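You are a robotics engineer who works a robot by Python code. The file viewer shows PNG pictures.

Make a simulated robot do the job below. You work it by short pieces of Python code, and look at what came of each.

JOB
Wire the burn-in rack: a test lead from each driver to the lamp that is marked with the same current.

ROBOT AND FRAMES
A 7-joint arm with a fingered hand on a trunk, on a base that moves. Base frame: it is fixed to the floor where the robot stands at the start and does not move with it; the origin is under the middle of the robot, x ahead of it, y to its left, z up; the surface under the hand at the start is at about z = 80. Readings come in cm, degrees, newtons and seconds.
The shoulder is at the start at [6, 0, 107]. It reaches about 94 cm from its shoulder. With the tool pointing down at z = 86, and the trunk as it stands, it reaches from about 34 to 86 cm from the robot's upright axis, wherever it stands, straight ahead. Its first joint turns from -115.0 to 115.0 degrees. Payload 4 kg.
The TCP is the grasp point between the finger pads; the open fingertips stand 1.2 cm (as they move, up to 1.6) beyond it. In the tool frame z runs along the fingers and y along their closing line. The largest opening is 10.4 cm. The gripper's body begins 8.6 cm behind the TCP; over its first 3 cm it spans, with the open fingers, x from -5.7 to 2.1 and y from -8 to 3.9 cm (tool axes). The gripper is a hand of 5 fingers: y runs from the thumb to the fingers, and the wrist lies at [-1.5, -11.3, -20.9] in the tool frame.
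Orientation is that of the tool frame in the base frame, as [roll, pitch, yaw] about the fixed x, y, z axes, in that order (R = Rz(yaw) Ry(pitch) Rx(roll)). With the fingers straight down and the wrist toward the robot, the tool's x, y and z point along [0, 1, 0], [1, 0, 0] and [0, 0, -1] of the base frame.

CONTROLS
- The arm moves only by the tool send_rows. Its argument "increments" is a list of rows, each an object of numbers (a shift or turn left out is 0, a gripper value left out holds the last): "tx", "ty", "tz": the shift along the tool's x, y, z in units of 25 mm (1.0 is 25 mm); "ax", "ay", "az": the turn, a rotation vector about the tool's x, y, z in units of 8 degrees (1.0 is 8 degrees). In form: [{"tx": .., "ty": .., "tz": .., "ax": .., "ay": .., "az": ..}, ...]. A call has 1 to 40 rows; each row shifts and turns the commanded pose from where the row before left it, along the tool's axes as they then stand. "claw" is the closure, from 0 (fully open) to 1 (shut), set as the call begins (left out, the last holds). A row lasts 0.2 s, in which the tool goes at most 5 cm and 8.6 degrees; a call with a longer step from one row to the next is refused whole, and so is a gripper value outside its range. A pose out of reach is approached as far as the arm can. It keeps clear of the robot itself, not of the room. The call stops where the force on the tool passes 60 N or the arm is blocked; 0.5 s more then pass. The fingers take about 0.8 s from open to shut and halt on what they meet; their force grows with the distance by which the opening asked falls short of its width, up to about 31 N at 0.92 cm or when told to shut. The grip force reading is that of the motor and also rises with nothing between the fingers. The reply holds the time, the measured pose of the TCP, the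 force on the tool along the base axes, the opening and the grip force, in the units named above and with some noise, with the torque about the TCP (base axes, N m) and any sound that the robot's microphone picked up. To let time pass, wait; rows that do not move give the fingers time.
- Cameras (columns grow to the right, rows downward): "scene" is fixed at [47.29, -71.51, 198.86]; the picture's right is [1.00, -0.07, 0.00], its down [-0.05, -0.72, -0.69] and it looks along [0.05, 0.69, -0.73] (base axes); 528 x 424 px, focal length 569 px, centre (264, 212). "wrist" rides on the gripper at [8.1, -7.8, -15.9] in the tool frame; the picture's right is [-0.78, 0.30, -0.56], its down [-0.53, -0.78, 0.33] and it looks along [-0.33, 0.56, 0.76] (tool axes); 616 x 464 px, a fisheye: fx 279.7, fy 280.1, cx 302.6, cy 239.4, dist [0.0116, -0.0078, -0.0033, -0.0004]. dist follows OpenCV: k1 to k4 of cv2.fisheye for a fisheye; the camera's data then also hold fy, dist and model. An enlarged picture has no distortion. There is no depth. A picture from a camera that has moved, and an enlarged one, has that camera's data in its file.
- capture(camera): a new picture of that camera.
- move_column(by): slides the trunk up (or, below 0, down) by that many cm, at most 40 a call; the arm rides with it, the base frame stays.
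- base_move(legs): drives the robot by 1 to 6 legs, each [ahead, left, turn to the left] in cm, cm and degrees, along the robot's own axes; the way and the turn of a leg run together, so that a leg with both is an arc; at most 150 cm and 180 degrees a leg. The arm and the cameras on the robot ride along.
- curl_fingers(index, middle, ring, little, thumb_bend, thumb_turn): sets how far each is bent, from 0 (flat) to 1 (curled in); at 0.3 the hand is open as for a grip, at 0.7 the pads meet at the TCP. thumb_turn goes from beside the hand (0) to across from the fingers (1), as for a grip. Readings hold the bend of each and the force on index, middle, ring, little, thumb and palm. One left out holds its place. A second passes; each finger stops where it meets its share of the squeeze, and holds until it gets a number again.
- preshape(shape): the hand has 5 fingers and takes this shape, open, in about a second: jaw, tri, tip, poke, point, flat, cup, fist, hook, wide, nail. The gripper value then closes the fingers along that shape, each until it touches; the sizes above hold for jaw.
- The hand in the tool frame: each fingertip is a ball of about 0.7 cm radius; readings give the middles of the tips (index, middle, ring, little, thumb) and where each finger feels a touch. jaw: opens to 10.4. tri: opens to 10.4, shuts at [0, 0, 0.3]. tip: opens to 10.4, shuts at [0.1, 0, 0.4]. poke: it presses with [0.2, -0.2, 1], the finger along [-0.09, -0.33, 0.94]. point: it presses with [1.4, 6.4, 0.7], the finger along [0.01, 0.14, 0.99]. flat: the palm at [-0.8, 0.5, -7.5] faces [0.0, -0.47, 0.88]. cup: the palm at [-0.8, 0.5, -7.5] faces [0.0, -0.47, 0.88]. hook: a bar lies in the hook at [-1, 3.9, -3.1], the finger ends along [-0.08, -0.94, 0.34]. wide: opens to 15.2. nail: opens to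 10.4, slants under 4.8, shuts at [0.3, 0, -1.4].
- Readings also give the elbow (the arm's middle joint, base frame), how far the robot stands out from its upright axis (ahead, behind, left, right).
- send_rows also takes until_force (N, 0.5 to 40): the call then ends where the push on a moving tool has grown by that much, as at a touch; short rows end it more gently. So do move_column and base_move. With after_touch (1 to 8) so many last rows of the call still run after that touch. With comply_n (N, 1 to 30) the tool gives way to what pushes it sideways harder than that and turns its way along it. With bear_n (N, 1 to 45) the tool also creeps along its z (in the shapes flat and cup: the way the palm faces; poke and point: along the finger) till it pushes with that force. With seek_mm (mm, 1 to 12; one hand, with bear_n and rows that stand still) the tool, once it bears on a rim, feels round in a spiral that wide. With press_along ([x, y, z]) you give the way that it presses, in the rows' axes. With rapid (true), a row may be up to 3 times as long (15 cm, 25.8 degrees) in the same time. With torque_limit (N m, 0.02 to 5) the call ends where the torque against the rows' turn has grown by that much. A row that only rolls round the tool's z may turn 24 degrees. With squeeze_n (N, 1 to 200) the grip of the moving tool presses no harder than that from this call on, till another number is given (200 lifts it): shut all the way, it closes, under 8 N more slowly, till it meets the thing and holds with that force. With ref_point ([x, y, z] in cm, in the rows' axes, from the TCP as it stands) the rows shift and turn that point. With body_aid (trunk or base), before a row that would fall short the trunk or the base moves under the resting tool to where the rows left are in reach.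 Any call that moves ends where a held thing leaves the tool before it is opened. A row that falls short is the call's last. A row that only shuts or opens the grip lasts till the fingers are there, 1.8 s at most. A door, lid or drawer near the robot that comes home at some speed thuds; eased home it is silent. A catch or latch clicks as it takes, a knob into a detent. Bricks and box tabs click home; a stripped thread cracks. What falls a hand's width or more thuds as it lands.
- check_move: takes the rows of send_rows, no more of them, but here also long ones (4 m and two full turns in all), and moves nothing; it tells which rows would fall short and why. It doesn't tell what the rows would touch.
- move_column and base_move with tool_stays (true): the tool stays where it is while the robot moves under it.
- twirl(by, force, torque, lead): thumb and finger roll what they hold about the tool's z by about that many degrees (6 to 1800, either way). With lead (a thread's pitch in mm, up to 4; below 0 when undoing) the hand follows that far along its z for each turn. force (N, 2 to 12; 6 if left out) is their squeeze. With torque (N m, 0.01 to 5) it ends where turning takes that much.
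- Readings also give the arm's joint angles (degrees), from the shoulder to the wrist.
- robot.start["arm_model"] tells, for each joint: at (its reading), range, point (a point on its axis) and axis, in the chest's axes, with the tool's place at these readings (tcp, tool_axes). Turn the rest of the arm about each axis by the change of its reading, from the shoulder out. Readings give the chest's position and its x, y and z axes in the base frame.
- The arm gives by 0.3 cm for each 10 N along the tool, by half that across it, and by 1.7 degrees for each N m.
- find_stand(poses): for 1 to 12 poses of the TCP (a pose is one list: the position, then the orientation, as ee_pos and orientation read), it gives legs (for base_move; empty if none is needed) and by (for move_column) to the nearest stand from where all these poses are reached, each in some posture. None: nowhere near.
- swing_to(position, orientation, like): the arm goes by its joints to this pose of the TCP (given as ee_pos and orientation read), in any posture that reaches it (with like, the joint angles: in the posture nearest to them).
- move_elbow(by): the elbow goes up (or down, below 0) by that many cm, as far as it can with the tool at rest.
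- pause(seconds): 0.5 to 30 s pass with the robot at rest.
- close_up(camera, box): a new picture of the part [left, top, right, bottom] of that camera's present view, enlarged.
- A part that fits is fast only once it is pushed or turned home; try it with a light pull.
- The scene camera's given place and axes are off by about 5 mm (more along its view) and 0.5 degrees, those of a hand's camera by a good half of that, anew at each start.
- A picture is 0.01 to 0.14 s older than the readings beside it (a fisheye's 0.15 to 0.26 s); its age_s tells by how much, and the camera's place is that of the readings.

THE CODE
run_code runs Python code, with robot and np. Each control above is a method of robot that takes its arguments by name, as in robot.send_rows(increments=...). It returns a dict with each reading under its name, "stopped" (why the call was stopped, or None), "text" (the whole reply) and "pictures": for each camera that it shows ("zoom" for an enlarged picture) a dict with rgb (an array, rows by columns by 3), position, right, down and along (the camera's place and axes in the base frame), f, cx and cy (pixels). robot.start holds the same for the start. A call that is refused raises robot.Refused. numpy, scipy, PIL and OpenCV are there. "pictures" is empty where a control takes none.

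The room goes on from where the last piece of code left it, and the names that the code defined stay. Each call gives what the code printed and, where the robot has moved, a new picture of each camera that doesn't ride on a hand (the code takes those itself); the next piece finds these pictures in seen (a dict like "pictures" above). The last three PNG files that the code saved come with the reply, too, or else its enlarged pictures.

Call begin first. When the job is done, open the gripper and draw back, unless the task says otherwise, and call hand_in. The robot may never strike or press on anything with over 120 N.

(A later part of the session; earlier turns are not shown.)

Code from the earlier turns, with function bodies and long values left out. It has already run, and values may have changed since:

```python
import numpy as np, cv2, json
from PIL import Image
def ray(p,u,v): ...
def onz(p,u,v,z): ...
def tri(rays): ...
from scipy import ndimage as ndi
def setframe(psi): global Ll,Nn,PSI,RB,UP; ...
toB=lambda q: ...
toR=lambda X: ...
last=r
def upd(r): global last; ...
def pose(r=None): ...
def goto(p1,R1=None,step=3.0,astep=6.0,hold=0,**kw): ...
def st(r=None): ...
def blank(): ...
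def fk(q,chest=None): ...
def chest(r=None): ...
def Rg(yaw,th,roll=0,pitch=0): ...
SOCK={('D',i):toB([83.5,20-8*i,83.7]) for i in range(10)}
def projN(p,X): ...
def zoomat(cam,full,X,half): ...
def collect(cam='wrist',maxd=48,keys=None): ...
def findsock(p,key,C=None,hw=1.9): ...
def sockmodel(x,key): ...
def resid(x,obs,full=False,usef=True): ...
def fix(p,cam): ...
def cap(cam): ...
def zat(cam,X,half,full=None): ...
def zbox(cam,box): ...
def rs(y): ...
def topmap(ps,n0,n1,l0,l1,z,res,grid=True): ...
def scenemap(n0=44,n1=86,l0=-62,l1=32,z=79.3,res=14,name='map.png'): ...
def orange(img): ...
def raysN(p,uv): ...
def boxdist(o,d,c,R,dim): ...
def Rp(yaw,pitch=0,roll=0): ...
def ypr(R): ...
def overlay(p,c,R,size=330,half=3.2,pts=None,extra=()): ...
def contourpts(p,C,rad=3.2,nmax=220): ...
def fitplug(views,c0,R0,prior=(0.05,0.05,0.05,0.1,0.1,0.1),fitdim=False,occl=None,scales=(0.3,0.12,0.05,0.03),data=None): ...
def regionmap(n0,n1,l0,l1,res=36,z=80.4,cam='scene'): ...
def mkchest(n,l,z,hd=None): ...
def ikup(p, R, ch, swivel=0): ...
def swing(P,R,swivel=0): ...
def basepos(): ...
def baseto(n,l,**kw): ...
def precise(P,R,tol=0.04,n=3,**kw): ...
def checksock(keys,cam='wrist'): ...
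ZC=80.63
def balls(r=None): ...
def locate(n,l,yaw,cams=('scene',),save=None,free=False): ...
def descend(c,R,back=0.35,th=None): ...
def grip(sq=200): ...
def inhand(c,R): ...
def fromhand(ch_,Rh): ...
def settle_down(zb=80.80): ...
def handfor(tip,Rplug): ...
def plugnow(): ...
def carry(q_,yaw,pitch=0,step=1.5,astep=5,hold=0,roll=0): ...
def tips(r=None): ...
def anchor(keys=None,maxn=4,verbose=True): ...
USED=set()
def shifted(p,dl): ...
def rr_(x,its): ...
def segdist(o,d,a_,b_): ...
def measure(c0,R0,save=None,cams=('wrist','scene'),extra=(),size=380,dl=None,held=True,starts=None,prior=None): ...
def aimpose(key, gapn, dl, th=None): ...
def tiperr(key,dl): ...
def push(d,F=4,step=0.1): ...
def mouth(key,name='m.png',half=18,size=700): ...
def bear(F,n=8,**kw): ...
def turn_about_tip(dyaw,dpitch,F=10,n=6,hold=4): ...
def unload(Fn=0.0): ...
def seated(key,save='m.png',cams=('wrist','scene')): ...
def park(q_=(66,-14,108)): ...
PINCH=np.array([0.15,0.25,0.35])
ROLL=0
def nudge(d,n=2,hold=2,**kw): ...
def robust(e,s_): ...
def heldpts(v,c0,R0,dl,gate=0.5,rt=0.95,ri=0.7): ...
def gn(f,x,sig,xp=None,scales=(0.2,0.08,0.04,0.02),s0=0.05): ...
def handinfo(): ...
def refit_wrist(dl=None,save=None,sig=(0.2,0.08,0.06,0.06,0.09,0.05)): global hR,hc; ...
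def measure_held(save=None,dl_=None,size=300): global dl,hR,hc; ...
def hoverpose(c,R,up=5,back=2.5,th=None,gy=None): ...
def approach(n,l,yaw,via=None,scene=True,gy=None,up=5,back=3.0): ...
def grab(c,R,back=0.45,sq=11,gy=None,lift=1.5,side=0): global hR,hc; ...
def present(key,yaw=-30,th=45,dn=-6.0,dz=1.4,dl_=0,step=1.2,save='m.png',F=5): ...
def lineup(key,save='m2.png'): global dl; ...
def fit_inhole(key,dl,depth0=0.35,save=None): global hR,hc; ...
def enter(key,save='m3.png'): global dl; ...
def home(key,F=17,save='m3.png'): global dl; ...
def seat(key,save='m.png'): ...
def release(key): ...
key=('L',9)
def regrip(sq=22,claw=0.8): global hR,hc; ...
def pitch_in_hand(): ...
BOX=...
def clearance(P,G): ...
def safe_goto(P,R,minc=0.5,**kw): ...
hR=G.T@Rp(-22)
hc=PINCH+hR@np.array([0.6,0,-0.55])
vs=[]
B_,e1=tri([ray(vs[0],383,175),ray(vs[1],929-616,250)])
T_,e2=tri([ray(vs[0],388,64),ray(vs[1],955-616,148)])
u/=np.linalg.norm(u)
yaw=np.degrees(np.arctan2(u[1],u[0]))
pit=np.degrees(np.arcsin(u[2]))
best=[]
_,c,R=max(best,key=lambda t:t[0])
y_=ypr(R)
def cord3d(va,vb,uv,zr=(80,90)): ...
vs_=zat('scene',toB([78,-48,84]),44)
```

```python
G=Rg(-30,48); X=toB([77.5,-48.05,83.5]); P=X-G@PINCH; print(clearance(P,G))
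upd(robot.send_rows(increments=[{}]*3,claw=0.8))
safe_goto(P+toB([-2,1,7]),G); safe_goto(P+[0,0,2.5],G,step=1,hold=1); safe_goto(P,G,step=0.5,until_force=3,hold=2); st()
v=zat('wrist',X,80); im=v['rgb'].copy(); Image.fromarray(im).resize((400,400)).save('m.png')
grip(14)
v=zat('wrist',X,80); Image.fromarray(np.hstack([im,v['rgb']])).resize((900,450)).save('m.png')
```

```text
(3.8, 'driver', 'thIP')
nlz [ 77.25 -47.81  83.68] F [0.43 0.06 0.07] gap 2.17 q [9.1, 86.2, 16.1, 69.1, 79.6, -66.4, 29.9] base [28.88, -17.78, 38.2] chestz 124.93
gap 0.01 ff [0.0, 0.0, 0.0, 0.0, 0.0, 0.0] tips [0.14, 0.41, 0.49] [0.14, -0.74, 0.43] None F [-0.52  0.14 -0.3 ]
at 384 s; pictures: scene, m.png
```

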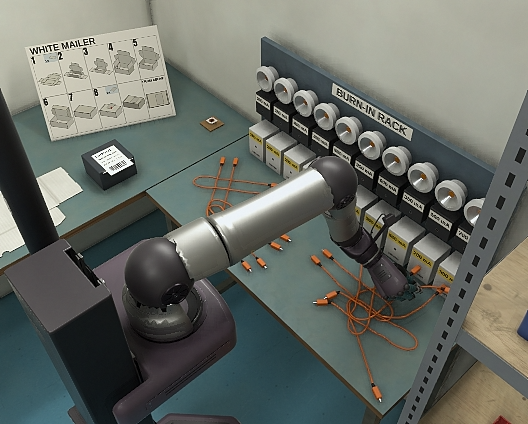

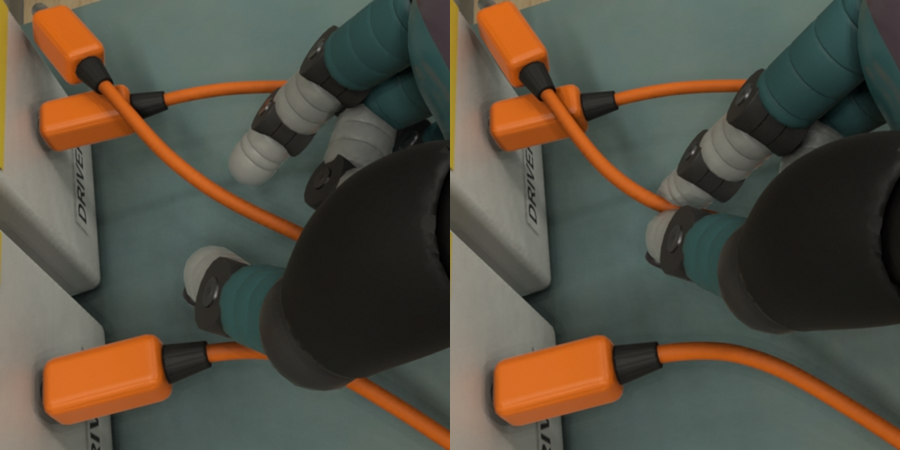

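```python
upd(robot.send_rows(increments=[{}]*3,claw=0.84)); nudge(toB([0.1,-0.1,0.65]),hold=2); grip(20)
v=zat('wrist',X,80); Image.fromarray(v['rgb']).resize((450,450)).save('m.png')
```

```text
gap 0.0 ff [0.0, 0.0, 0.0, 0.0, 0.1, 0.0] tips [0.2, 0.45, 0.49] [-0.46, -0.19, 0.33] None F [ 0.46  0.28 -1.2 ]
at 390 s; pictures: scene, m.png
```

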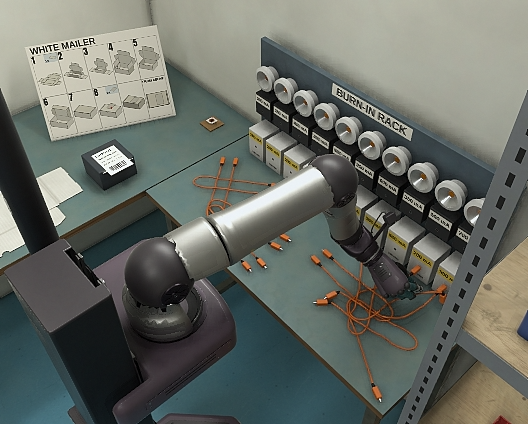

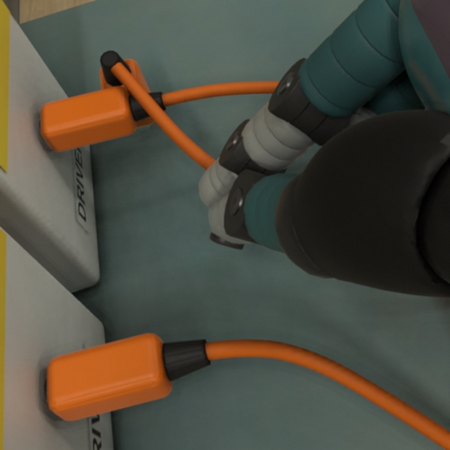

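```python
upd(robot.send_rows(increments=[{}]*3,claw=0.82)); nudge(toB([-1,0,5]),n=3,hold=0)
safe_goto(toB([71,-57,92]),Rg(10,40),hold=4); dl=anchor(); va=shifted(zat('wrist',toB([78,-51,83]),90),dl)
safe_goto(toB([68,-42,96]),Rg(10,40),hold=4); dl=anchor(); vb=shifted(zat('wrist',toB([78,-51,83]),60),dl); vc=zat('scene',toB([78,-51,83]),30)
Image.fromarray(np.hstack([va['rgb'],vb['rgb']])).save('m.png'); Image.fromarray(vc['rgb']).save('m2.png')
```

```text
anchor [-0.1   0.08 -0.09] ['L9', 'L8'] [0.02 0.02]
anchor [-0.17  0.03 -0.01] ['L7', 'L6', 'L8', 'L9'] [0.02 0.02 0.01 0.02]
at 398 s; pictures: scene, m.png, m2.png
```

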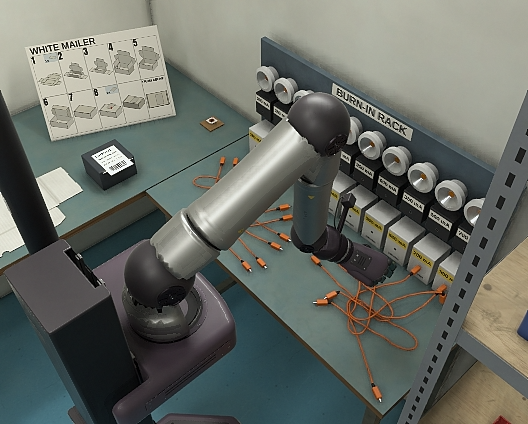

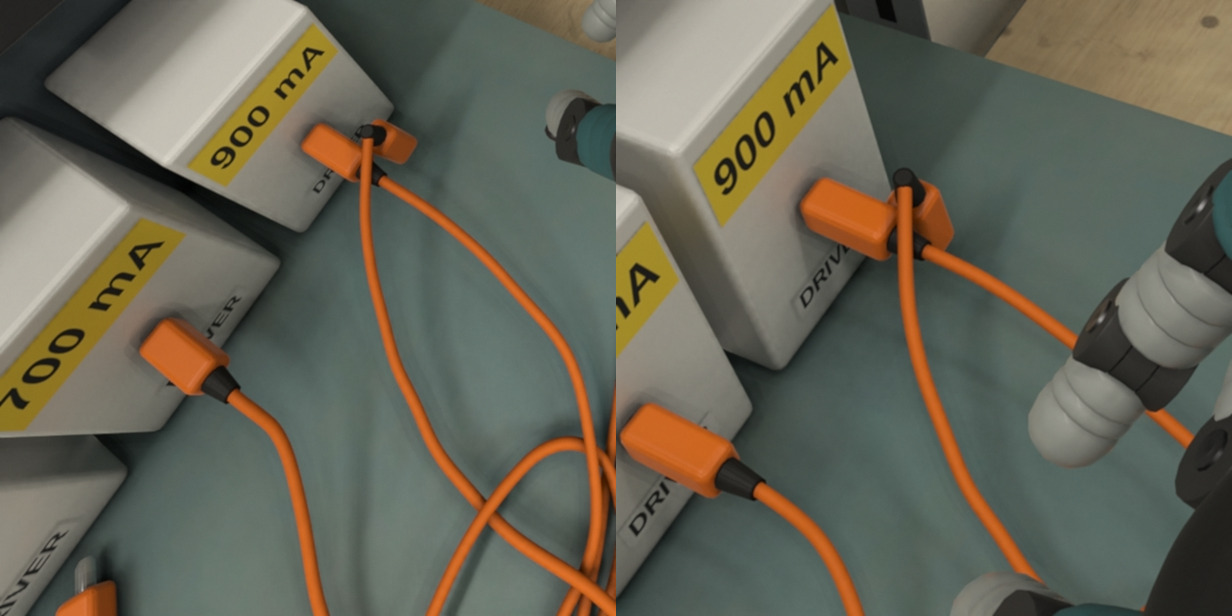

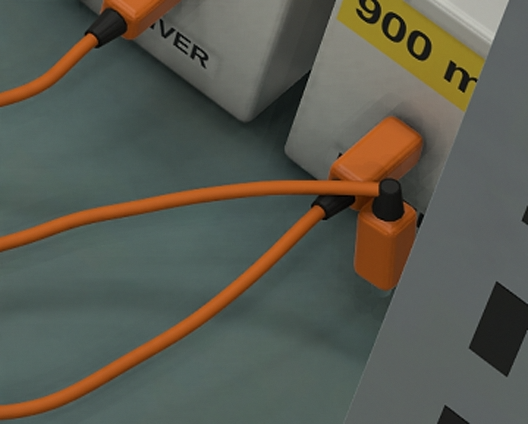

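```python
for uv in ((370,190),(330,188),(290,188),(250,190),(200,197),(150,207),(100,215),(50,230)): print(uv,cord3d(vc,va,uv,(80,87)),cord3d(vc,vb,uv,(80,87)))
print(toR(tri([ray(vc,390,186),ray(va,367,131),ray(vb,903-616,178)])[0]),toR(onz(vc,384,292,80.1))); blank()
```

```text
(370, 190) [array([ 82.31, -51.81,  81.23]), array([ 79.85, -52.76,  84.5 ]), array([ 79.8 , -52.78,  84.57]), array([ 78.05, -53.46,  86.89])] [array([ 80.67, -52.44,  83.41]), array([ 79.66, -52.83,  84.75]), array([ 79.11, -53.05,  85.49])]
(330, 188) [array([ 79.34, -51.88,  84.15])] [array([ 79.89, -51.66,  83.41]), array([ 79.18, -51.94,  84.36]), array([ 78.39, -52.26,  85.42])]
(290, 188) [array([ 78.87, -50.99,  83.66]), array([ 76.82, -51.84,  86.44])] [array([ 78.74, -51.04,  83.83]), array([ 77.86, -51.41,  85.03]), array([ 77.54, -51.54,  85.45])]
(250, 190) [array([ 78.34, -50.14,  83.17])] [array([ 78.18, -50.2 ,  83.38]), array([ 76.51, -50.92,  85.66])]
(200, 197) [array([ 77.53, -49.17,  82.57])] [array([ 77.37, -49.23,  82.78]), array([ 74.87, -50.34,  86.26])]
(150, 207) [array([ 76.6 , -48.27,  82.01])] [array([ 76.4 , -48.36,  82.29]), array([ 73.31, -49.77,  86.65])]
(100, 215) [array([ 75.54, -47.4 ,  81.69])] [array([ 75.37, -47.48,  81.93])]
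(50, 230) [array([ 74.39, -46.63,  81.23])] [array([ 74.17, -46.74,  81.55])]
[ 79.91 -53.22  85.09] [ 80.57 -53.88  80.1 ]
at 398 s; pictures: b.png
```

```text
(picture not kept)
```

```python
G=Rg(-35,48); X=toB([77.45,-49.2,82.6]); P=X-G@PINCH; print(clearance(P,G))
safe_goto(P+toB([-2,1,8]),G,claw=0.84); safe_goto(P+[0,0,2.5],G,step=1,hold=1); safe_goto(P,G,step=0.5,until_force=3,hold=2); goto(P,G,hold=2); st()
v=zat('wrist',X,80); im=v['rgb'].copy()
r=upd(robot.send_rows(increments=[{}]*5,claw=0.99,squeeze_n=15)); tips(); print(r['finger_gap'],r.get('touch'))
v=zat('wrist',X,80); Image.fromarray(np.hstack([im,v['rgb']])).resize((800,400)).save('m.png')
```

```text
(3.5, 'driver', 'thIP')
nlz [ 77.37 -48.69  82.63] F [-0.44 -0.18  0.18] gap 1.65 q [8.0, 89.4, 15.3, 62.7, 85.2, -68.1, 27.8] base [28.88, -17.78, 38.2] chestz 124.96
tips [0.31, 0.16, 0.42] [0.04, -0.34, 0.25] ff 0.1 0.1 F [-0.06  0.01  0.02] bend 0.7 [0.7, 1.0]
0.02 None
at 407 s; pictures: scene, m.png
```

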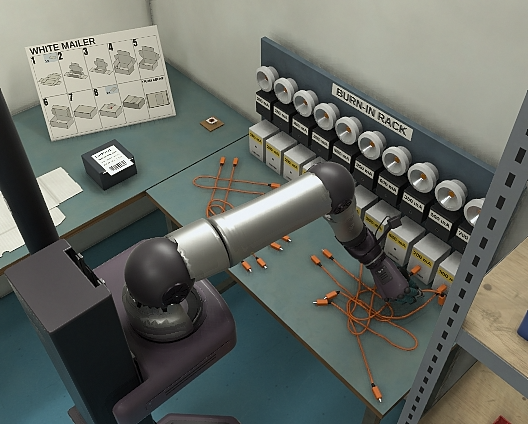

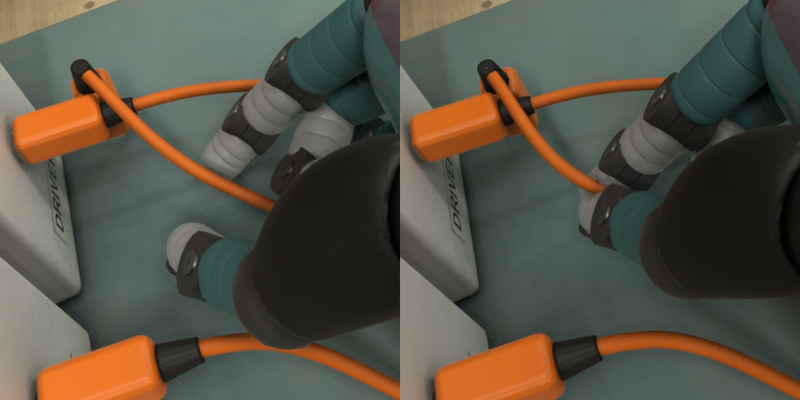

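```python
ims=[]
for q_ in ((75,-50.5,83.6),(72.5,-52.5,83.2)):
    safe_goto(toB(q_),G,step=0.5,until_force=3,hold=2); ims.append(zat('wrist',toB([77,-52,82]),100)['rgb'])
Image.fromarray(np.hstack(ims)).resize((900,450)).save('m.png')
```

```text
STOPPED: stopped in row 9: the force on the tool changed by as much as was asked; the commanded pose now lies on the row's line, as far along as the tool got
at 411 s; pictures: scene, m.png
```

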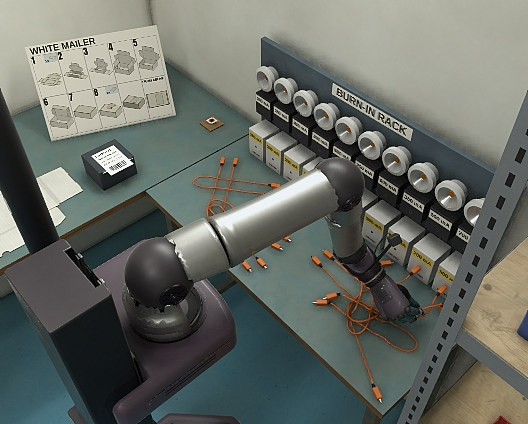

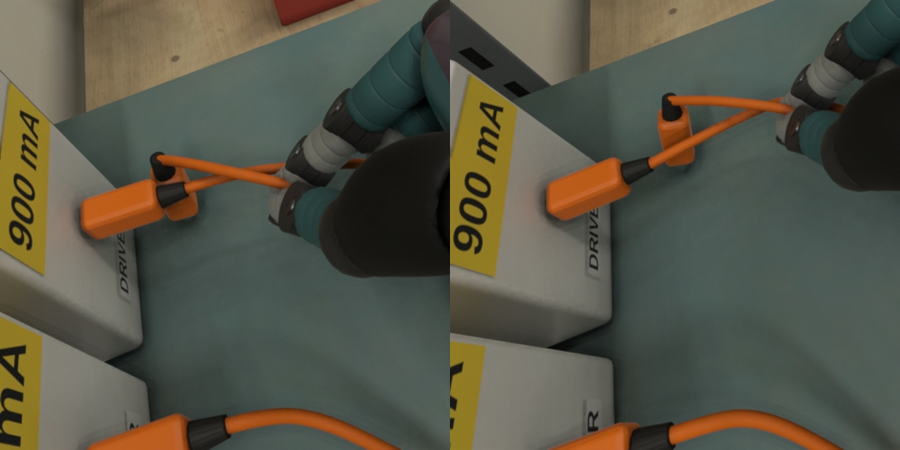

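```python
print(last['finger forces'],last.get('touch')); st(); ims=[]
for q_ in ((69.5,-54,84),(66,-55,84)):
    safe_goto(toB(q_),Rg(-25,42),step=0.5,until_force=3,hold=2); ims.append(zat('wrist',toB([75,-54,82]),100)['rgb'])
Image.fromarray(np.hstack(ims)).resize((900,450)).save('m.png')
```

```text
[0.0, 0.0, 0.1, 0.0, 0.0, 0.1] None
nlz [ 72.75 -52.4   83.27] F [ 3.3   1.44 -0.29] gap 0.02 q [12.2, 84.4, 12.4, 75.4, 80.5, -64.5, 35.9] base [28.88, -17.78, 38.2] chestz 124.95
STOPPED: stopped in row 6: the force on the tool changed by as much as was asked; the commanded pose now lies on the row's line, as far along as the tool got
at 416 s; pictures: scene, m.png
```

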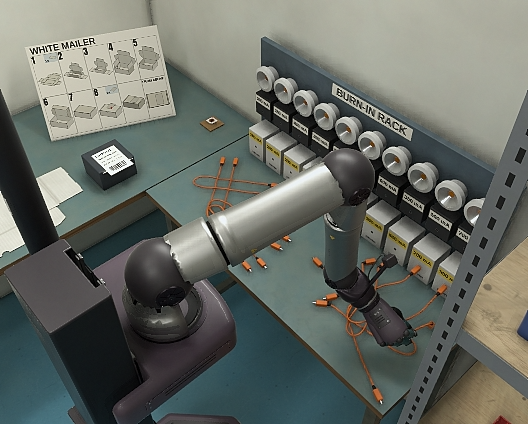

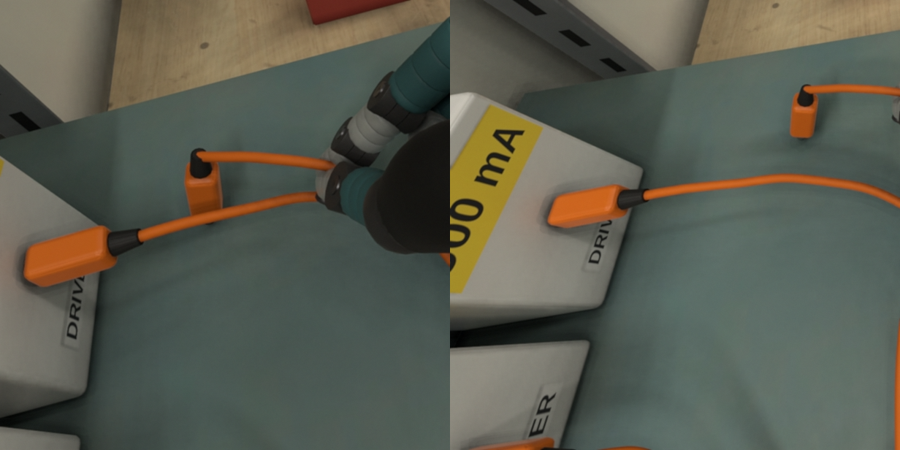

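```python
st(); print(last['finger forces'])
safe_goto(toB([63.5,-55.5,82.4]),Rg(-20,35),step=0.4,until_force=3,hold=2); st(); im=zat('wrist',toB([70,-56,82]),100)['rgb']
upd(robot.send_rows(increments=[{}]*4,claw=0.75)); nudge([0,0,7],n=5,until_force=3)
Image.fromarray(np.hstack([im,zat('wrist',toB([70,-56,82]),100)['rgb']])).resize((800,400)).save('m2.png')
park()
Image.fromarray(regionmap(45,87,-63,-17,res=18,z=80.6)).save('m.png')
```

```text
nlz [ 66.13 -54.98  83.94] F [ 0.54 -0.06  0.24] gap 0.02 q [17.6, 76.4, 7.4, 94.7, 65.6, -55.2, 42.4] base [28.88, -17.78, 38.2] chestz 124.86
[0.0, 0.1, 0.0, 0.0, 0.0, 0.1]
nlz [ 63.58 -55.69  82.49] F [ 0.5   0.45 -0.21] gap 0.02 q [19.4, 75.7, 5.6, 98.1, 62.2, -50.6, 38.3] base [28.88, -17.78, 38.2] chestz 124.86
nlz [ 66.   -13.78 108.04] F [0.41 0.78 0.86] gap 2.75 q [-16.8, 44.6, 30.0, 100.0, 104.6, -75.9, 9.4] base [28.88, -17.78, 38.2] chestz 124.78
at 428 s; pictures: scene, m2.png, m.png
```

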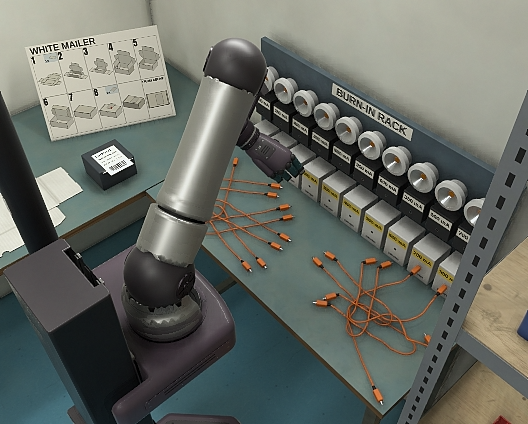

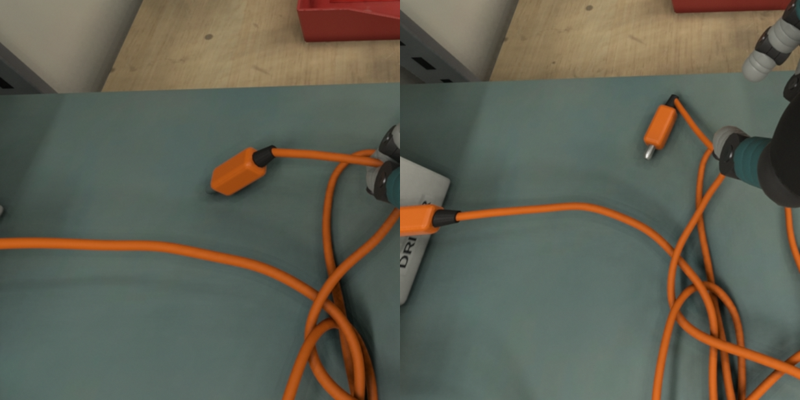

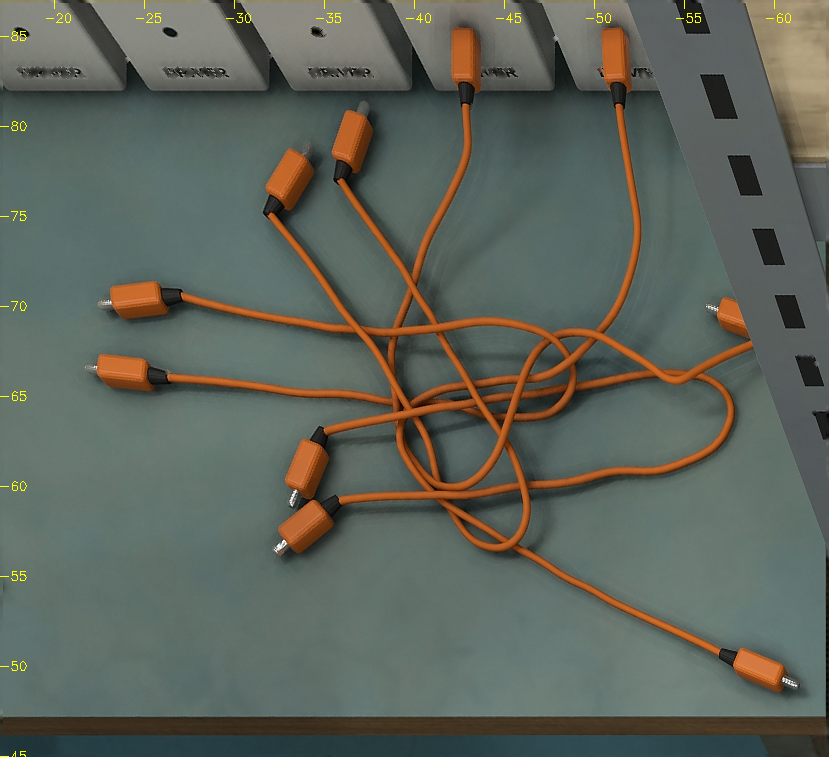

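```python
BOX['shelf']=([50,-120,0],[58.5,-63,250]); BOX['shelf2']=([50,-120,0],[120,-66,250]); BOX['shelf3']=([50,-120,104],[120,-63,250]); BOX['shelf4']=([84,-120,0],[120,-63,250])
def held():
    ff=last['finger forces']; return ff[0]>1.5 and ff[4]>1.5
safe_goto(toB([68,-45,98]),Rg(10,25)); safe_goto(toB([67,-54,91]),Rg(35,15),hold=3); st()
c,R=locate(69.2,-58.3,70,cams=('wrist',),save='m.png')
TH=6
for gy in (50,55,60): print(gy,clearance(*hoverpose(c,R,up=0.3,back=0.2,gy=gy)),ikup(*hoverpose(c,R,up=0.3,back=0.2,gy=gy),chest())[0].round())
```

```text
nlz [ 66.79 -54.35  90.65] F [ 0.39 -0.18 -0.33] gap 2.75 q [34.2, 57.9, 9.1, 104.3, 26.5, -23.9, 0.4] base [28.88, -17.78, 38.2] chestz 124.97
plug [ 69.39 -58.32  80.63] [70.37 -0.   -0.01] [(201, 220)]
50 (0.8, 'shelf2', 'lPIP') [ 30.  74.  -0.  86.   6. -17.   7.]
55 (0.8, 'shelf2', 'lPIP') [ 29.  74.  -3.  85. -11. -17.  20.]
60 (0.7, 'shelf2', 'lPIP') [ 33.  74.   0.  85. -20. -17.  21.]
at 433 s; pictures: scene, m.png
```

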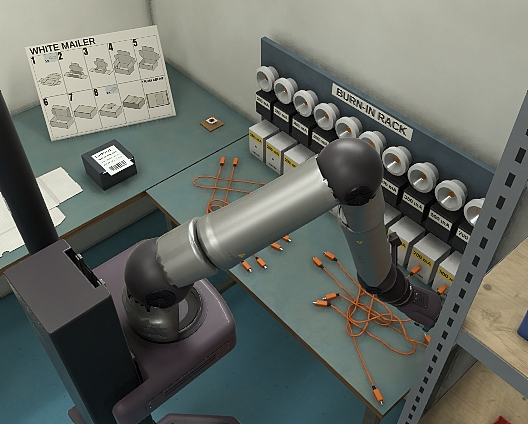

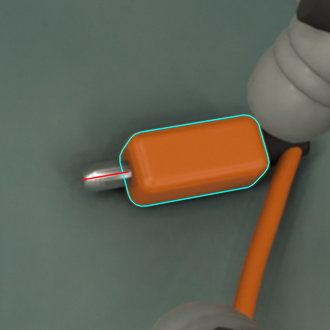

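```python
BOX['shelf3']=([50,-120,97],[120,-63,250])
upd(robot.send_rows(increments=[{}]*3,claw=0.8))
P,G=hoverpose(c,R,up=5,back=0,gy=57); print(clearance(P,G)); r=safe_goto(P,G,step=1.5,astep=4,hold=2); st()
ok=r is not None and grab(c,R,back=0.0,sq=18,gy=57); print(ok,held())
```

```text
(-1.0, 'shelf3', 'palm')
TOO CLOSE (-1.0, 'shelf3', 'palm')
nlz [ 66.82 -54.32  90.67] F [ 0.02 -0.05 -0.18] gap 2.01 q [34.1, 57.9, 9.1, 104.3, 26.7, -24.0, 0.4] base [28.88, -17.78, 38.2] chestz 124.97
False False
at 434 s; pictures: scene
```

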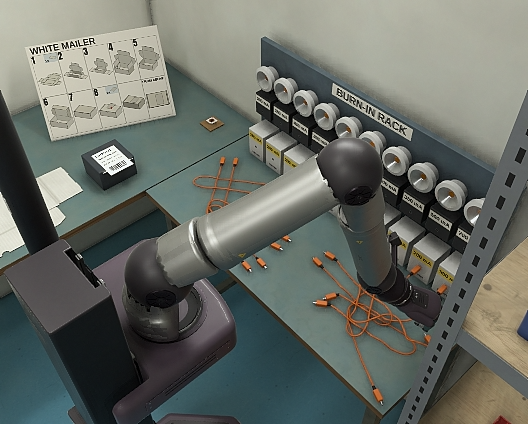

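```python
TH=0
P,G=hoverpose(c,R,up=3.0,back=0,gy=57); print(clearance(P,G),clearance(*hoverpose(c,R,up=0.3,back=0,gy=57)))
r=safe_goto(P+toB([0,3,1.5]),G,step=1.5,astep=4,hold=1,until_force=3); r=r and safe_goto(P,G,step=0.6,hold=2,until_force=3); st()
ok=r is not None and not r.get('stopped') and grab(c,R,back=0.0,sq=18,gy=57); print(ok,held())
```

```text
(0.8, 'shelf3', 'palm') (1.3, 'shelf2', 'lPIP')
nlz [ 69.09 -58.26  83.86] F [ 0.2   0.35 -0.17] gap 2.06 q [31.0, 69.3, 2.4, 88.7, 14.6, -15.9, -12.8] base [28.88, -17.78, 38.2] chestz 124.92
STOPPED: stopped in row 3: the force on the tool changed by as much as was asked; the commanded pose now lies on the row's line, as far along as the tool got
STOPPED: stopped in row 4: the force on the tool changed by as much as was asked; the commanded pose now lies on the row's line, as far along as the tool got
balls [array([ 70.59, -59.23,  80.95]), array([ 67.68, -57.27,  81.01])] ff [0.0, 0.0, 0.0, 0.1, 0.0, 0.0]
gap 0.84 ff [18.2, 0.1, 0.0, 0.0, 17.1, 0.0] tips [0.04, 0.98, 0.38] [-0.13, -1.1, 0.34] [[0.01, 0.74, 0.43], None, None, None, [-0.02, -0.68, 0.37]] F [-0.09  0.7   1.4 ]
tips [0.04, 0.98, 0.38] [-0.13, -1.1, 0.34] ff 16.9 17.0 F [-0.37  0.04 -0.08] bend 0.67 [0.67, 1.0]
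refit [-0.16 -0.04  0.04] [ 0.9  3.6 14.4] inl 176 244
pinch in plug [0.04 0.24 0.43] pitch 3.8 yaw 14.7
True True
at 450 s; pictures: scene, m2.png
```

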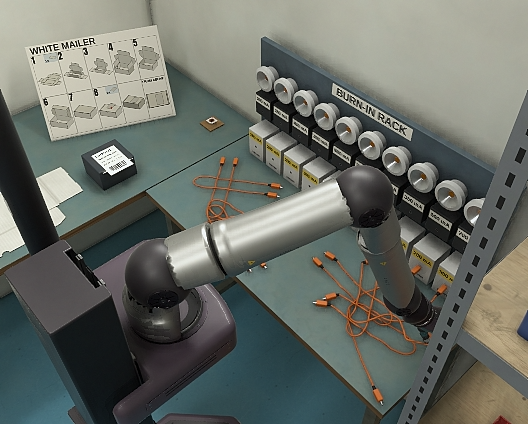

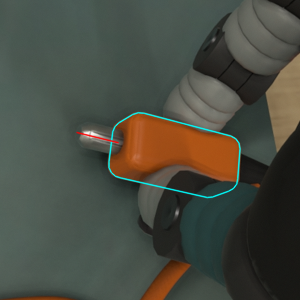

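```python
r=safe_goto(toB([72,-56,83.3]),Rg(15,5),step=0.8,astep=5,until_force=3); print(held())
r=safe_goto(toB([74.5,-56.3,82.8]),Rg(-15,12),step=0.8,astep=5,until_force=3); print(held()); st()
r=safe_goto(toB([74.5,-56.3,81.65]),Rg(-15,12),step=0.3,until_force=2.5,hold=1); st()
upd(robot.send_rows(increments=[{}]*4,claw=0.8,squeeze_n=12)); nudge([0,0,3],n=3,hold=0)
TH=38; safe_goto(toB([71.5,-56,87]),Rg(-5,38),hold=3,claw=0.77)
c,R=locate(74.6,-56.3,0,cams=('wrist',),save='m.png')
Image.fromarray(zat('wrist',c,120)['rgb']).resize((400,400)).save('m2.png')
```

```text
True
True
nlz [ 74.62 -56.35  82.78] F [ 0.12 -0.34 -0.9 ] gap 0.81 q [-19.9, 105.6, -74.2, 65.0, 62.5, 44.4, 81.3] base [28.88, -17.78, 38.2] chestz 124.73
nlz [ 74.36 -56.27  81.69] F [-0.63 -0.65 -1.1 ] gap 0.81 q [-19.5, 106.8, -74.0, 63.8, 62.2, 44.4, 83.0] base [28.88, -17.78, 38.2] chestz 124.73
plug [ 75.15 -56.55  80.63] [31.93 -0.   -0.01] [(204, 220)]
at 460 s; pictures: scene, m.png, m2.png
```

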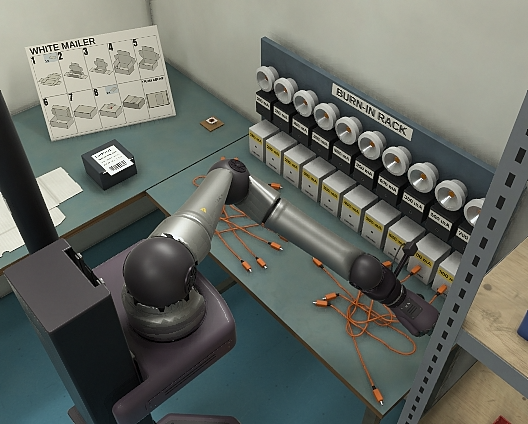

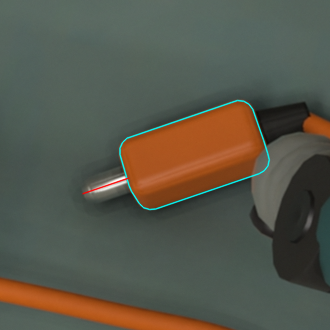

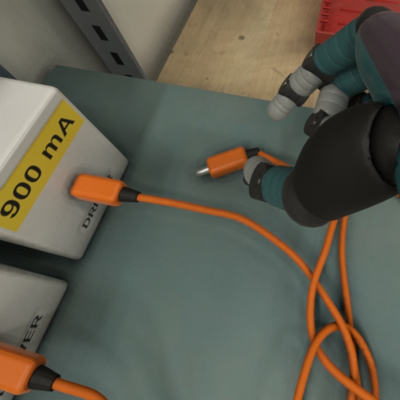

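```python
def reposture(q_=(64,-30,104),sw=8):
    p,G=pose(); r_=toR(p); safe_goto(toB([min(r_[0],68),max(r_[1],-48),102]),Rg(0,38)); swing(toB(q_),Rg(0,38),sw); st()
def grip(sq=12,want=8.5):
    for k in range(4):
        r=upd(robot.send_rows(increments=[{}]*5,claw=1.0,squeeze_n=sq)); f=min(r['finger forces'][0],r['finger forces'][4])
        print('sq',sq,'ff',r['finger forces'][0],r['finger forces'][4],'gap',r['finger_gap'])
        if f>=want or f<1 or sq>=29: break
        sq=min(29,sq*min(1.7,(want+2.5)/f))
def grab(c,R,back=0.55,sq=11,gy=None,lift=1.5,side=0,want=8.5):
    global hc,hR
    c_=c+side*R[:,1]
    P,G=hoverpose(c_,R,up=2.0,back=back,gy=gy); r=safe_goto(P,G,step=1,until_force=4)
    if r is None or r.get('stopped'): st(); return False
    goto(P,G,hold=2)
    P2,_=hoverpose(c_,R,up=0.75,back=back,gy=gy); goto(P2,G,step=0.4,until_force=3.5)
    for k in range(4):
        ff=last['finger forces']
        if max(ff)>0.9 or (k and toR(last['mean force'])[2]>1.5): break
        p,_=pose(); goto(np.r_[P2[:2],p[2]-0.25],G,step=0.1,hold=2)
    print('balls',[toR(b) for b in balls()],'ff',last['finger forces'],last.get('touch'))
    ff=last['finger forces']
    if max(ff[1:4])>0.8 or min(b[2] for b in balls())>81.3: print('NOT DOWN'); return False
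    r=upd(robot.send_rows(increments=[{}]*5,claw=1.0,squeeze_n=sq)); print('ff',r['finger forces'])
    if not held(): return False
    p,G=pose(); hc,hR=inhand(c,R)
    if gy is not None: hR=G.T@Rp((gy+ypr(R)[0])/2); hc=PINCH+hR@np.array([back,0,-0.45])
    nudge([0,0,lift],n=3)
    if min(last['finger forces'][0],last['finger forces'][4])<want: grip(min(29,sq*1.7),want)
    q=refit_wrist(save='m2.png',sig=(0.4,0.3,0.05,0.05,0.05,0.25)); print(handinfo())
    return q>0.5 and held()
reposture()
c,R=approach(75.15,-56.55,32,scene=False,gy=25,up=4.5); ok=grab(c,R,gy=26,back=0.6); print(ok)
```

```text
nlz [ 64.06 -29.88 104.06] F [0.46 0.28 0.4 ] gap 2.44 q [-14.2, 38.4, 8.1, 120.7, 88.6, -52.6, 24.8] base [28.88, -17.78, 38.2] chestz 124.78
TOO CLOSE (-2.1, 'shelf3', 'palm')
Traceback (most recent call last):
  File "code76", line 32, in <module>
    c,R=approach(75.15,-56.55,32,scene=False,gy=25,up=4.5); ok=grab(c,R,gy=26,back=0.6); print(ok)
    ^^^
TypeError: cannot unpack non-iterable NoneType object
at 466 s; pictures: scene
```

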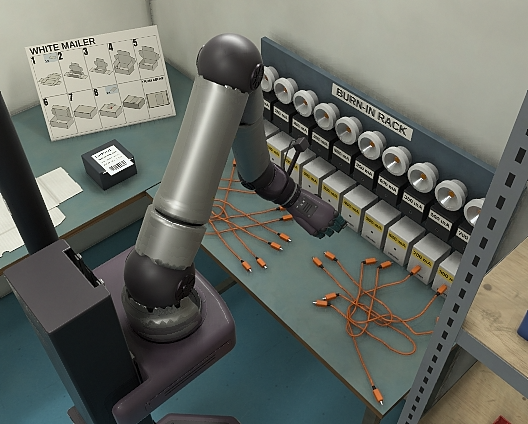

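```python
def approach(n,l,yaw,via=None,scene=True,gy=None,up=5,back=3.0):
    c,R=(locate(n,l,yaw) if scene else (toB([n,l,ZC]),Rp(yaw)))
    P,G=hoverpose(c,R,up=up,back=back,gy=gy)
    if abs(last['finger_gap']-2.4)>0.5: upd(robot.send_rows(increments=[{}]*3,claw=0.77))
    p,_=pose(); hi=toR(P); hi[2]=max(hi[2]+6,min(p[2],96)); hi[0]=min(hi[0],71); hi[1]=max(hi[1],-50)
    if via is not None: assert safe_goto(toB(via[0]),Rg(via[1],TH,ROLL))
    assert safe_goto(toB(hi),G); assert safe_goto(P,G,step=1.5,hold=3)
    st()
    return locate(*toR(c)[:2],ypr(R)[0],cams=('wrist',),save='m.png')
c,R=approach(75.15,-56.55,32,scene=False,gy=25,up=4.5); ok=grab(c,R,gy=26,back=0.6); print(ok)
```

```text
nlz [ 72.11 -58.12  85.14] F [-0.02 -0.24 -0.53] gap 2.44 q [34.4, 73.5, 2.7, 91.7, -6.1, -36.0, 50.9] base [28.88, -17.78, 38.2] chestz 124.65
plug [ 75.35 -56.75  80.63] [32.07  0.   -0.01] [(193, 220)]
balls [array([ 75.38, -58.57,  80.93]), array([ 73.67, -55.1 ,  81.03])] ff [1.6, 0.1, 0.1, 0.0, 1.4, 0.1] [[-0.51, 1.95, 1.15], None, None, None, [-0.53, -2.27, 1.08]]
ff [6.3, 0.0, 0.0, 0.0, 8.1, 0.0]
sq 18.7 ff 8.6 8.6 gap 0.68
refit [ 0.03  0.53 -0.02] [-2.6  0.4 -0.4] inl 272 303
pinch in plug [-0.65 -0.07  0.46] pitch 38.1 yaw 2.5
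True
at 482 s; pictures: scene, m.png, m2.png
```

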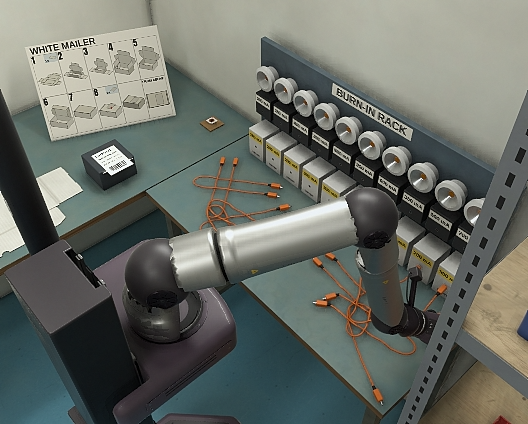

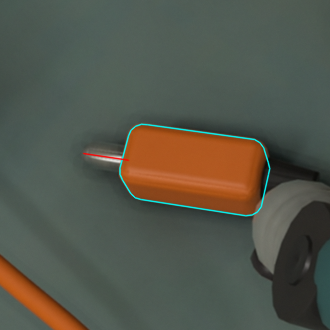

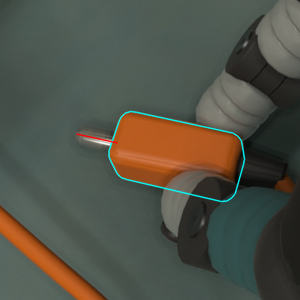

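```python
def go(q_,yaw,th,step=1.2,F=3,hold=0):
    r=safe_goto(toB(q_),Rg(yaw,th),step=step,astep=5,until_force=F,hold=hold)
    assert r is not None and not r.get('stopped') and held(), (last['finger forces'],toR(last['ft_force']),toR(pose()[0]))
def present(key,yaw=-30,th=None,dn=-6.0,dz=1.4,dl_=0,step=1.2,save='m.png',F=4):
    th=pitch_in_hand()+10 if th is None else th
    go(toR(SOCK[key])+[dn,dl_,dz],yaw,th,step=step,F=F,hold=4)
    q=refit_wrist(sig=(0.2,0.08,0.06,0.06,0.15,0.05)); inl=measure_held(save); print('ff',last['finger forces'][0],'F',toR(last['mean force']))
    return q>0.5 and len(inl)==2 and inl[1][0]>0.6*inl[1][1] and inl[1][0]>50
go((76,-54,88),-5,55); go((79,-52,96),-15,72); go((80.5,-52,101.5),-15,78,hold=3); st()
ok=present(key,dl_=3,dz=0.6,dn=-6.5); print(ok)
```

```text
nlz [ 80.32 -52.11 101.47] F [-0.16 -0.24 -0.48] gap 0.62 q [17.7, 70.4, 14.8, 90.0, 43.6, -74.7, 58.9] base [28.88, -17.78, 38.2] chestz 124.64
refit [ 0.37 -0.18  0.04] [ 0.9 -2.1 -0.4] inl 278 301
measure [(267, 302), (288, 317)] pinch in plug [-1.09  0.21  0.67] pitch 36.6 yaw 2.5 dl [-0.18  0.21 -0.05]
ff 7.9 F [ 0.18  0.33 -0.17]
True
at 496 s; pictures: scene, m.png
```

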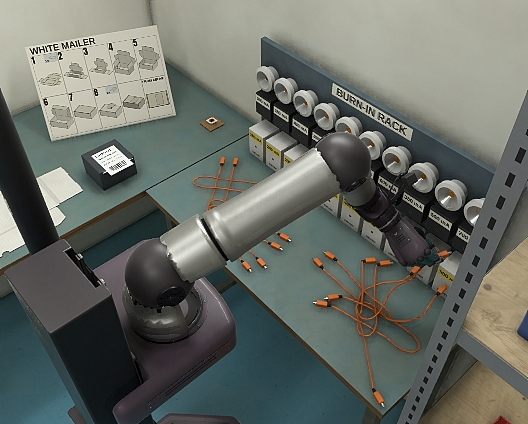

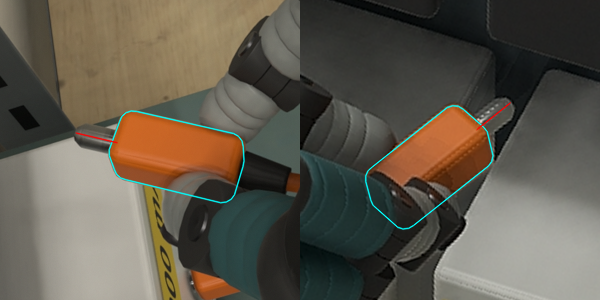

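```python
def lineup(key,save='m2.png',tol=0.11):
    global dl
    P,G=aimpose(key,1.8,dl); r=safe_goto(P,G,step=1.0,astep=5,hold=0)
    if r is None or not held(): return False
    P,G=aimpose(key,0.65,dl); r=safe_goto(P,G,step=0.4,hold=3)
    if r is None or not held(): return False
    for k in range(4):
        q=refit_wrist(sig=(0.1,0.06,0.03,0.04,0.05,0.03))
        if q<0.5: return False
        dl=anchor(verbose=False,prev=dl); e=tiperr(key,dl); print('tip err',e,ypr(plugnow()[1]),'dl',toR(dl))
        if np.hypot(e[1],e[2])<tol or k==3: break
        r=nudge(toB([min(0,-0.3-e[0]),-0.6*e[1],-0.6*e[2]]),hold=3)
        if r.get('stopped'): return False
    if save:
        c,R=plugnow(); c=c+dl; v=shifted(zat('wrist',c+1.5*R[:,0],50),dl); Image.fromarray(overlay(v,c,R,300,extra=[SOCK[key]])).save(save)
    return np.hypot(e[1],e[2])<0.2
DLPREV=np.zeros(3)
def anchor(keys=None,maxn=3,verbose=True,prev=None):
    global DLPREV
    prev=DLPREV if prev is None else prev
    full=cap('wrist'); o=full['position']; cand=[]
    for key,C in SOCK.items():
        d=C-o; L=np.linalg.norm(d)
        if d@full['along']/L>0.55 and L<45 and d@Nn/L>0.12 and key not in USED: cand.append((L/(0.3+d@Nn/L),key))
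    cand.sort(); rs_=[]
    for _,key in cand[:maxn+3]:
        z=zat('wrist',SOCK[key],36,full)
        if z is None: continue
        X,sc,im=findsock(shifted(z,prev),key,hw=1.7)
        if X is not None and sc>(0.9 if key[0]=='D' else 0.62):
            d=X-z['position']-prev; rs_.append((key,d/np.linalg.norm(d)))
        if len(rs_)>=maxn: break
    A=np.eye(3)*0.03;b=0.03*prev*0.8 if rs_ else 0.03*prev
    for key,d in rs_:
        M=np.eye(3)-np.outer(d,d); A+=M; b=b+M@(SOCK[key]-o)
    dl=np.linalg.solve(A,b); res=[np.linalg.norm(np.cross(SOCK[key]-o-dl,d)) for key,d in rs_]
    if verbose or len(rs_)<2 or max(res)>0.05: print('anchor',toR(dl),[k[0]+str(k[1]) for k,_ in rs_],np.array(res))
    DLPREV=dl; return dl
def enter(key,save='m3.png'):
    global dl
    e=tiperr(key,dl); r=nudge((0.6-e[0])*Nn,n=8,hold=1,until_force=4.5); print('F',toR(r['ft_force']),'ff',r['finger forces'][0])
    refit_wrist(); dl=anchor(verbose=False); ft=tiperr(key,dl); print('free fit tip',ft); x=fit_inhole(key,dl,save=save)
    return x[0]>0.2 and ft[0]>0.15
def plug_in(key):
    if not lineup(key): print('lineup failed'); return False
    if not enter(key): print('not entered'); return False
    if not home(key): print('not home'); return False
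    release(key); return seat(key,'m3.png')>0.88
print(plug_in(key))
```

```text
refit [-0.27 -0.04 -0.  ] [-0.1 -1.4 -0.5] inl 252 278
tip err [-0.78 -0.11  0.13] [-0.2   1.3   0.27] dl [-0.01  0.15  0.01]
refit [ 0.06 -0.07  0.01] [-0.2 -1.3  0.3] inl 256 280
anchor [0.05 0.12 0.03] ['L8'] [0.]
tip err [-0.76 -0.05  0.1 ] [0.06 2.64 0.03] dl [0.05 0.12 0.03]
refit [-0.01 -0.    0.  ] [ 0.2 -0.1  0.2] inl 246 269
anchor [0.06 0.12 0.03] ['L8'] [0.]
tip err [-0.75 -0.05  0.11] [0.26 2.76 0.23] dl [0.06 0.12 0.03]
refit [-0.08  0.28 -0.03] [ 0.3  0.5 -0. ] inl 267 314
anchor [0.06 0.12 0.03] [] []
tip err [-0.53  0.09  0.1 ] [0.23 2.29 0.5 ] dl [0.06 0.12 0.03]
F [-3.14  0.01 -0.5 ] ff 15.7
refit [ 0.03 -0.21  0.07] [-0.4 -2.2  0.6] inl 253 272
anchor [0.06 0.12 0.03] [] []
free fit tip [0.28 0.15 0.23]
depth 0.35 ypr [0.4 4.3 2.7] off [ 0.04 -0.02] inl 228 245
moved [ 0.62 -0.29  0.02] F [-14.67  -1.26   1.4 ] ff 18.9 20.1
anchor [0.06 0.12 0.03] [] []
depth 0.75 ypr [5.5 1.9 0.7] off [ 0.02 -0.01] inl 219 239
  >> heard: snap
moved [0.41 0.27 0.09] F [-11.05  -1.13   0.6 ]
tips [0.06, 0.92, 0.55] [-0.03, -1.09, 0.19] ff 19.5 18.4 F [-11.05  -1.13   0.6 ] bend 0.66 [0.66, 1.0]
moved [-0.11  0.11 -0.1 ] F [-16.95  -0.78   2.2 ] ff 19.5 19.0
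anchor [0.06 0.12 0.03] [] []
depth 1.04 ypr [-0.3 -0.7  3.1] off [-0.    0.01] inl 216 219
eased F [-4.12 -0.13 -0.8 ]
anchor [0.06 0.12 0.03] [] []
SEAT ('L', 9) depth 1.03 [-1.4 -0.4  4.6] 247 300
True
at 520 s; pictures: scene, m2.png, m3.png
```

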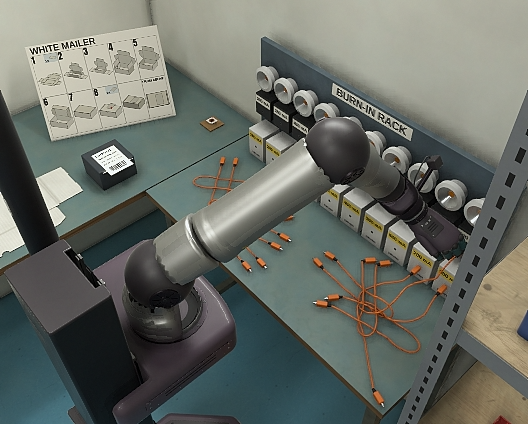

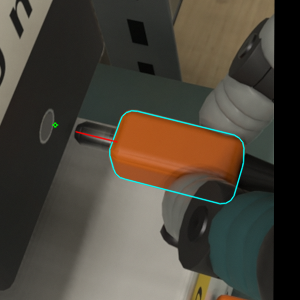

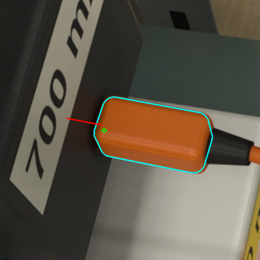

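```python
import re
def anchor(keys=None,maxn=3,verbose=True,prev=None):
    global DLPREV
    prev=DLPREV if prev is None else prev
    full=cap('wrist'); o=full['position']; cand=[]
    for key,C in SOCK.items():
        d=C-o; L=np.linalg.norm(d)
        if d@full['along']/L>0.55 and L<45 and d@Nn/L>0.12 and key not in USED: cand.append((L/(0.3+d@Nn/L),key))
    cand.sort(); rs_=[]
    for _,key in cand[:maxn+3]:
        z=zat('wrist',SOCK[key],36,full)
        if z is None: continue
        X,sc,im=findsock(shifted(z,prev),key,hw=1.8)
        if X is not None and sc>(0.88 if key[0]=='D' else 0.45):
            d=X-z['position']-prev; d/=np.linalg.norm(d)
            if np.linalg.norm(np.cross(SOCK[key]-o,d))<0.5: rs_.append((key,d))
        if len(rs_)>=maxn: break
    A=np.eye(3)*0.04;b=0.04*prev*0.8 if rs_ else 0.04*prev
    for key,d in rs_:
        M=np.eye(3)-np.outer(d,d); A+=M; b=b+M@(SOCK[key]-o)
    dl=np.linalg.solve(A,b); res=[np.linalg.norm(np.cross(SOCK[key]-o-dl,d)) for key,d in rs_]
    if verbose or len(rs_)<1 or max(res)>0.05: print('anchor',toR(dl),[k[0]+str(k[1]) for k,_ in rs_],np.array(res))
    DLPREV=dl; return dl
def park(q_=(66,-14,108)):
    p,G=pose(); r_=toR(p)
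    if r_[2]<103 or r_[0]>74: assert safe_goto(toB([min(r_[0],72),max(r_[1],-50),max(r_[2],104)]),Rg(0,38))
    assert safe_goto(toB(q_),Rg(0,38),hold=2)
    if last['joint angles'][5]>0 or abs(last['joint angles'][2])>35: swing(toB(q_),Rg(0,38),5)
    st()
park()
Image.fromarray(regionmap(45,87,-63,-17,res=18,z=80.6)).save('m.png')
```

```text
nlz [ 66.01 -13.89 108.08] F [ 0.54 -0.28  0.7 ] gap 2.56 q [-35.4, 40.8, 5.5, 101.3, 114.4, -63.4, 8.9] base [28.88, -17.78, 38.2] chestz 124.61
at 526 s; pictures: scene, m.png
```

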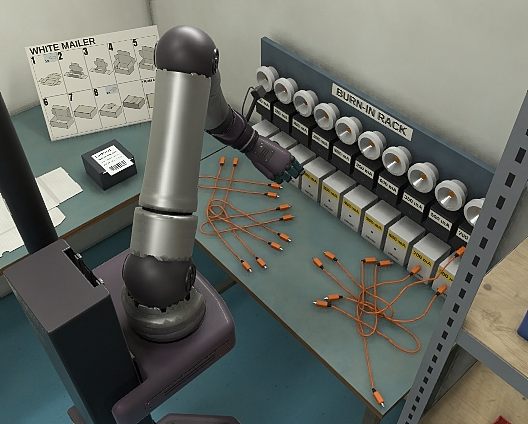

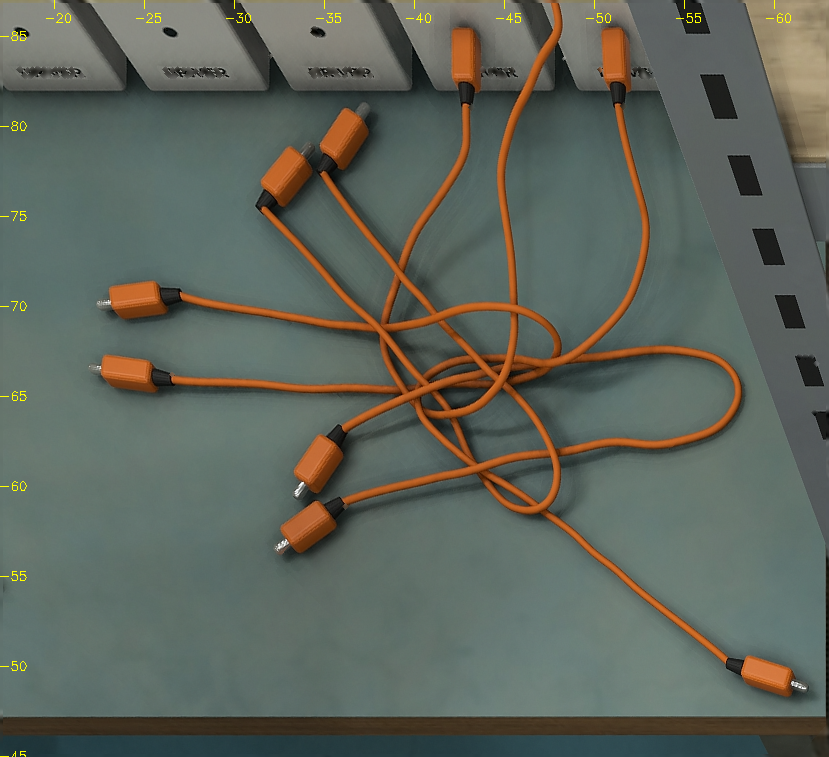

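```python
key=('D',6); TH=36
c,R=approach(77.2,-32.8,-38,gy=-30); ok=grab(c,R,gy=-32,back=0.45); print(ok)
if ok:
    ok=present(key); print(ok)
```

```text
plug [ 77.19 -32.93  80.63] [-38.86   0.     0.  ] [(199, 220)]
nlz [ 74.97 -30.49  85.77] F [ 0.32  0.03 -0.29] gap 2.56 q [-18.2, 79.0, 0.0, 67.9, 122.3, -62.6, 13.5] base [28.88, -17.78, 38.2] chestz 124.62
plug [ 77.34 -32.71  80.63] [-38.66  -0.    -0.01] [(188, 220)]
balls [array([ 75.88, -33.72,  80.93]), array([ 78.09, -30.23,  81.06])] ff [2.7, 0.0, 0.1, 0.1, 1.1, 0.1] [[-0.49, 2.07, 1.09], None, None, None, [-0.5, -2.11, 1.05]]
ff [9.6, 0.0, 0.1, 0.0, 12.3, 0.1]
sq 18.7 ff 7.6 7.4 gap 0.72
sq 27.797297297297295 ff 12.1 12.0 gap 0.74
refit [-0.09  0.17 -0.01] [ 1.1 -0.3  8. ] inl 210 244
pinch in plug [-0.43  0.2   0.49] pitch 35.4 yaw 4.5
True
refit [-0.08  0.   -0.02] [-0.1  0.2  1. ] inl 190 231
measure [(186, 232), (288, 294)] pinch in plug [-0.45  0.38  0.71] pitch 36.3 yaw 5.3 dl [ 0.16  0.16 -0.01]
ff 12.2 F [-0.25  0.02 -0.36]
True
at 545 s; pictures: scene, m2.png, m.png
```

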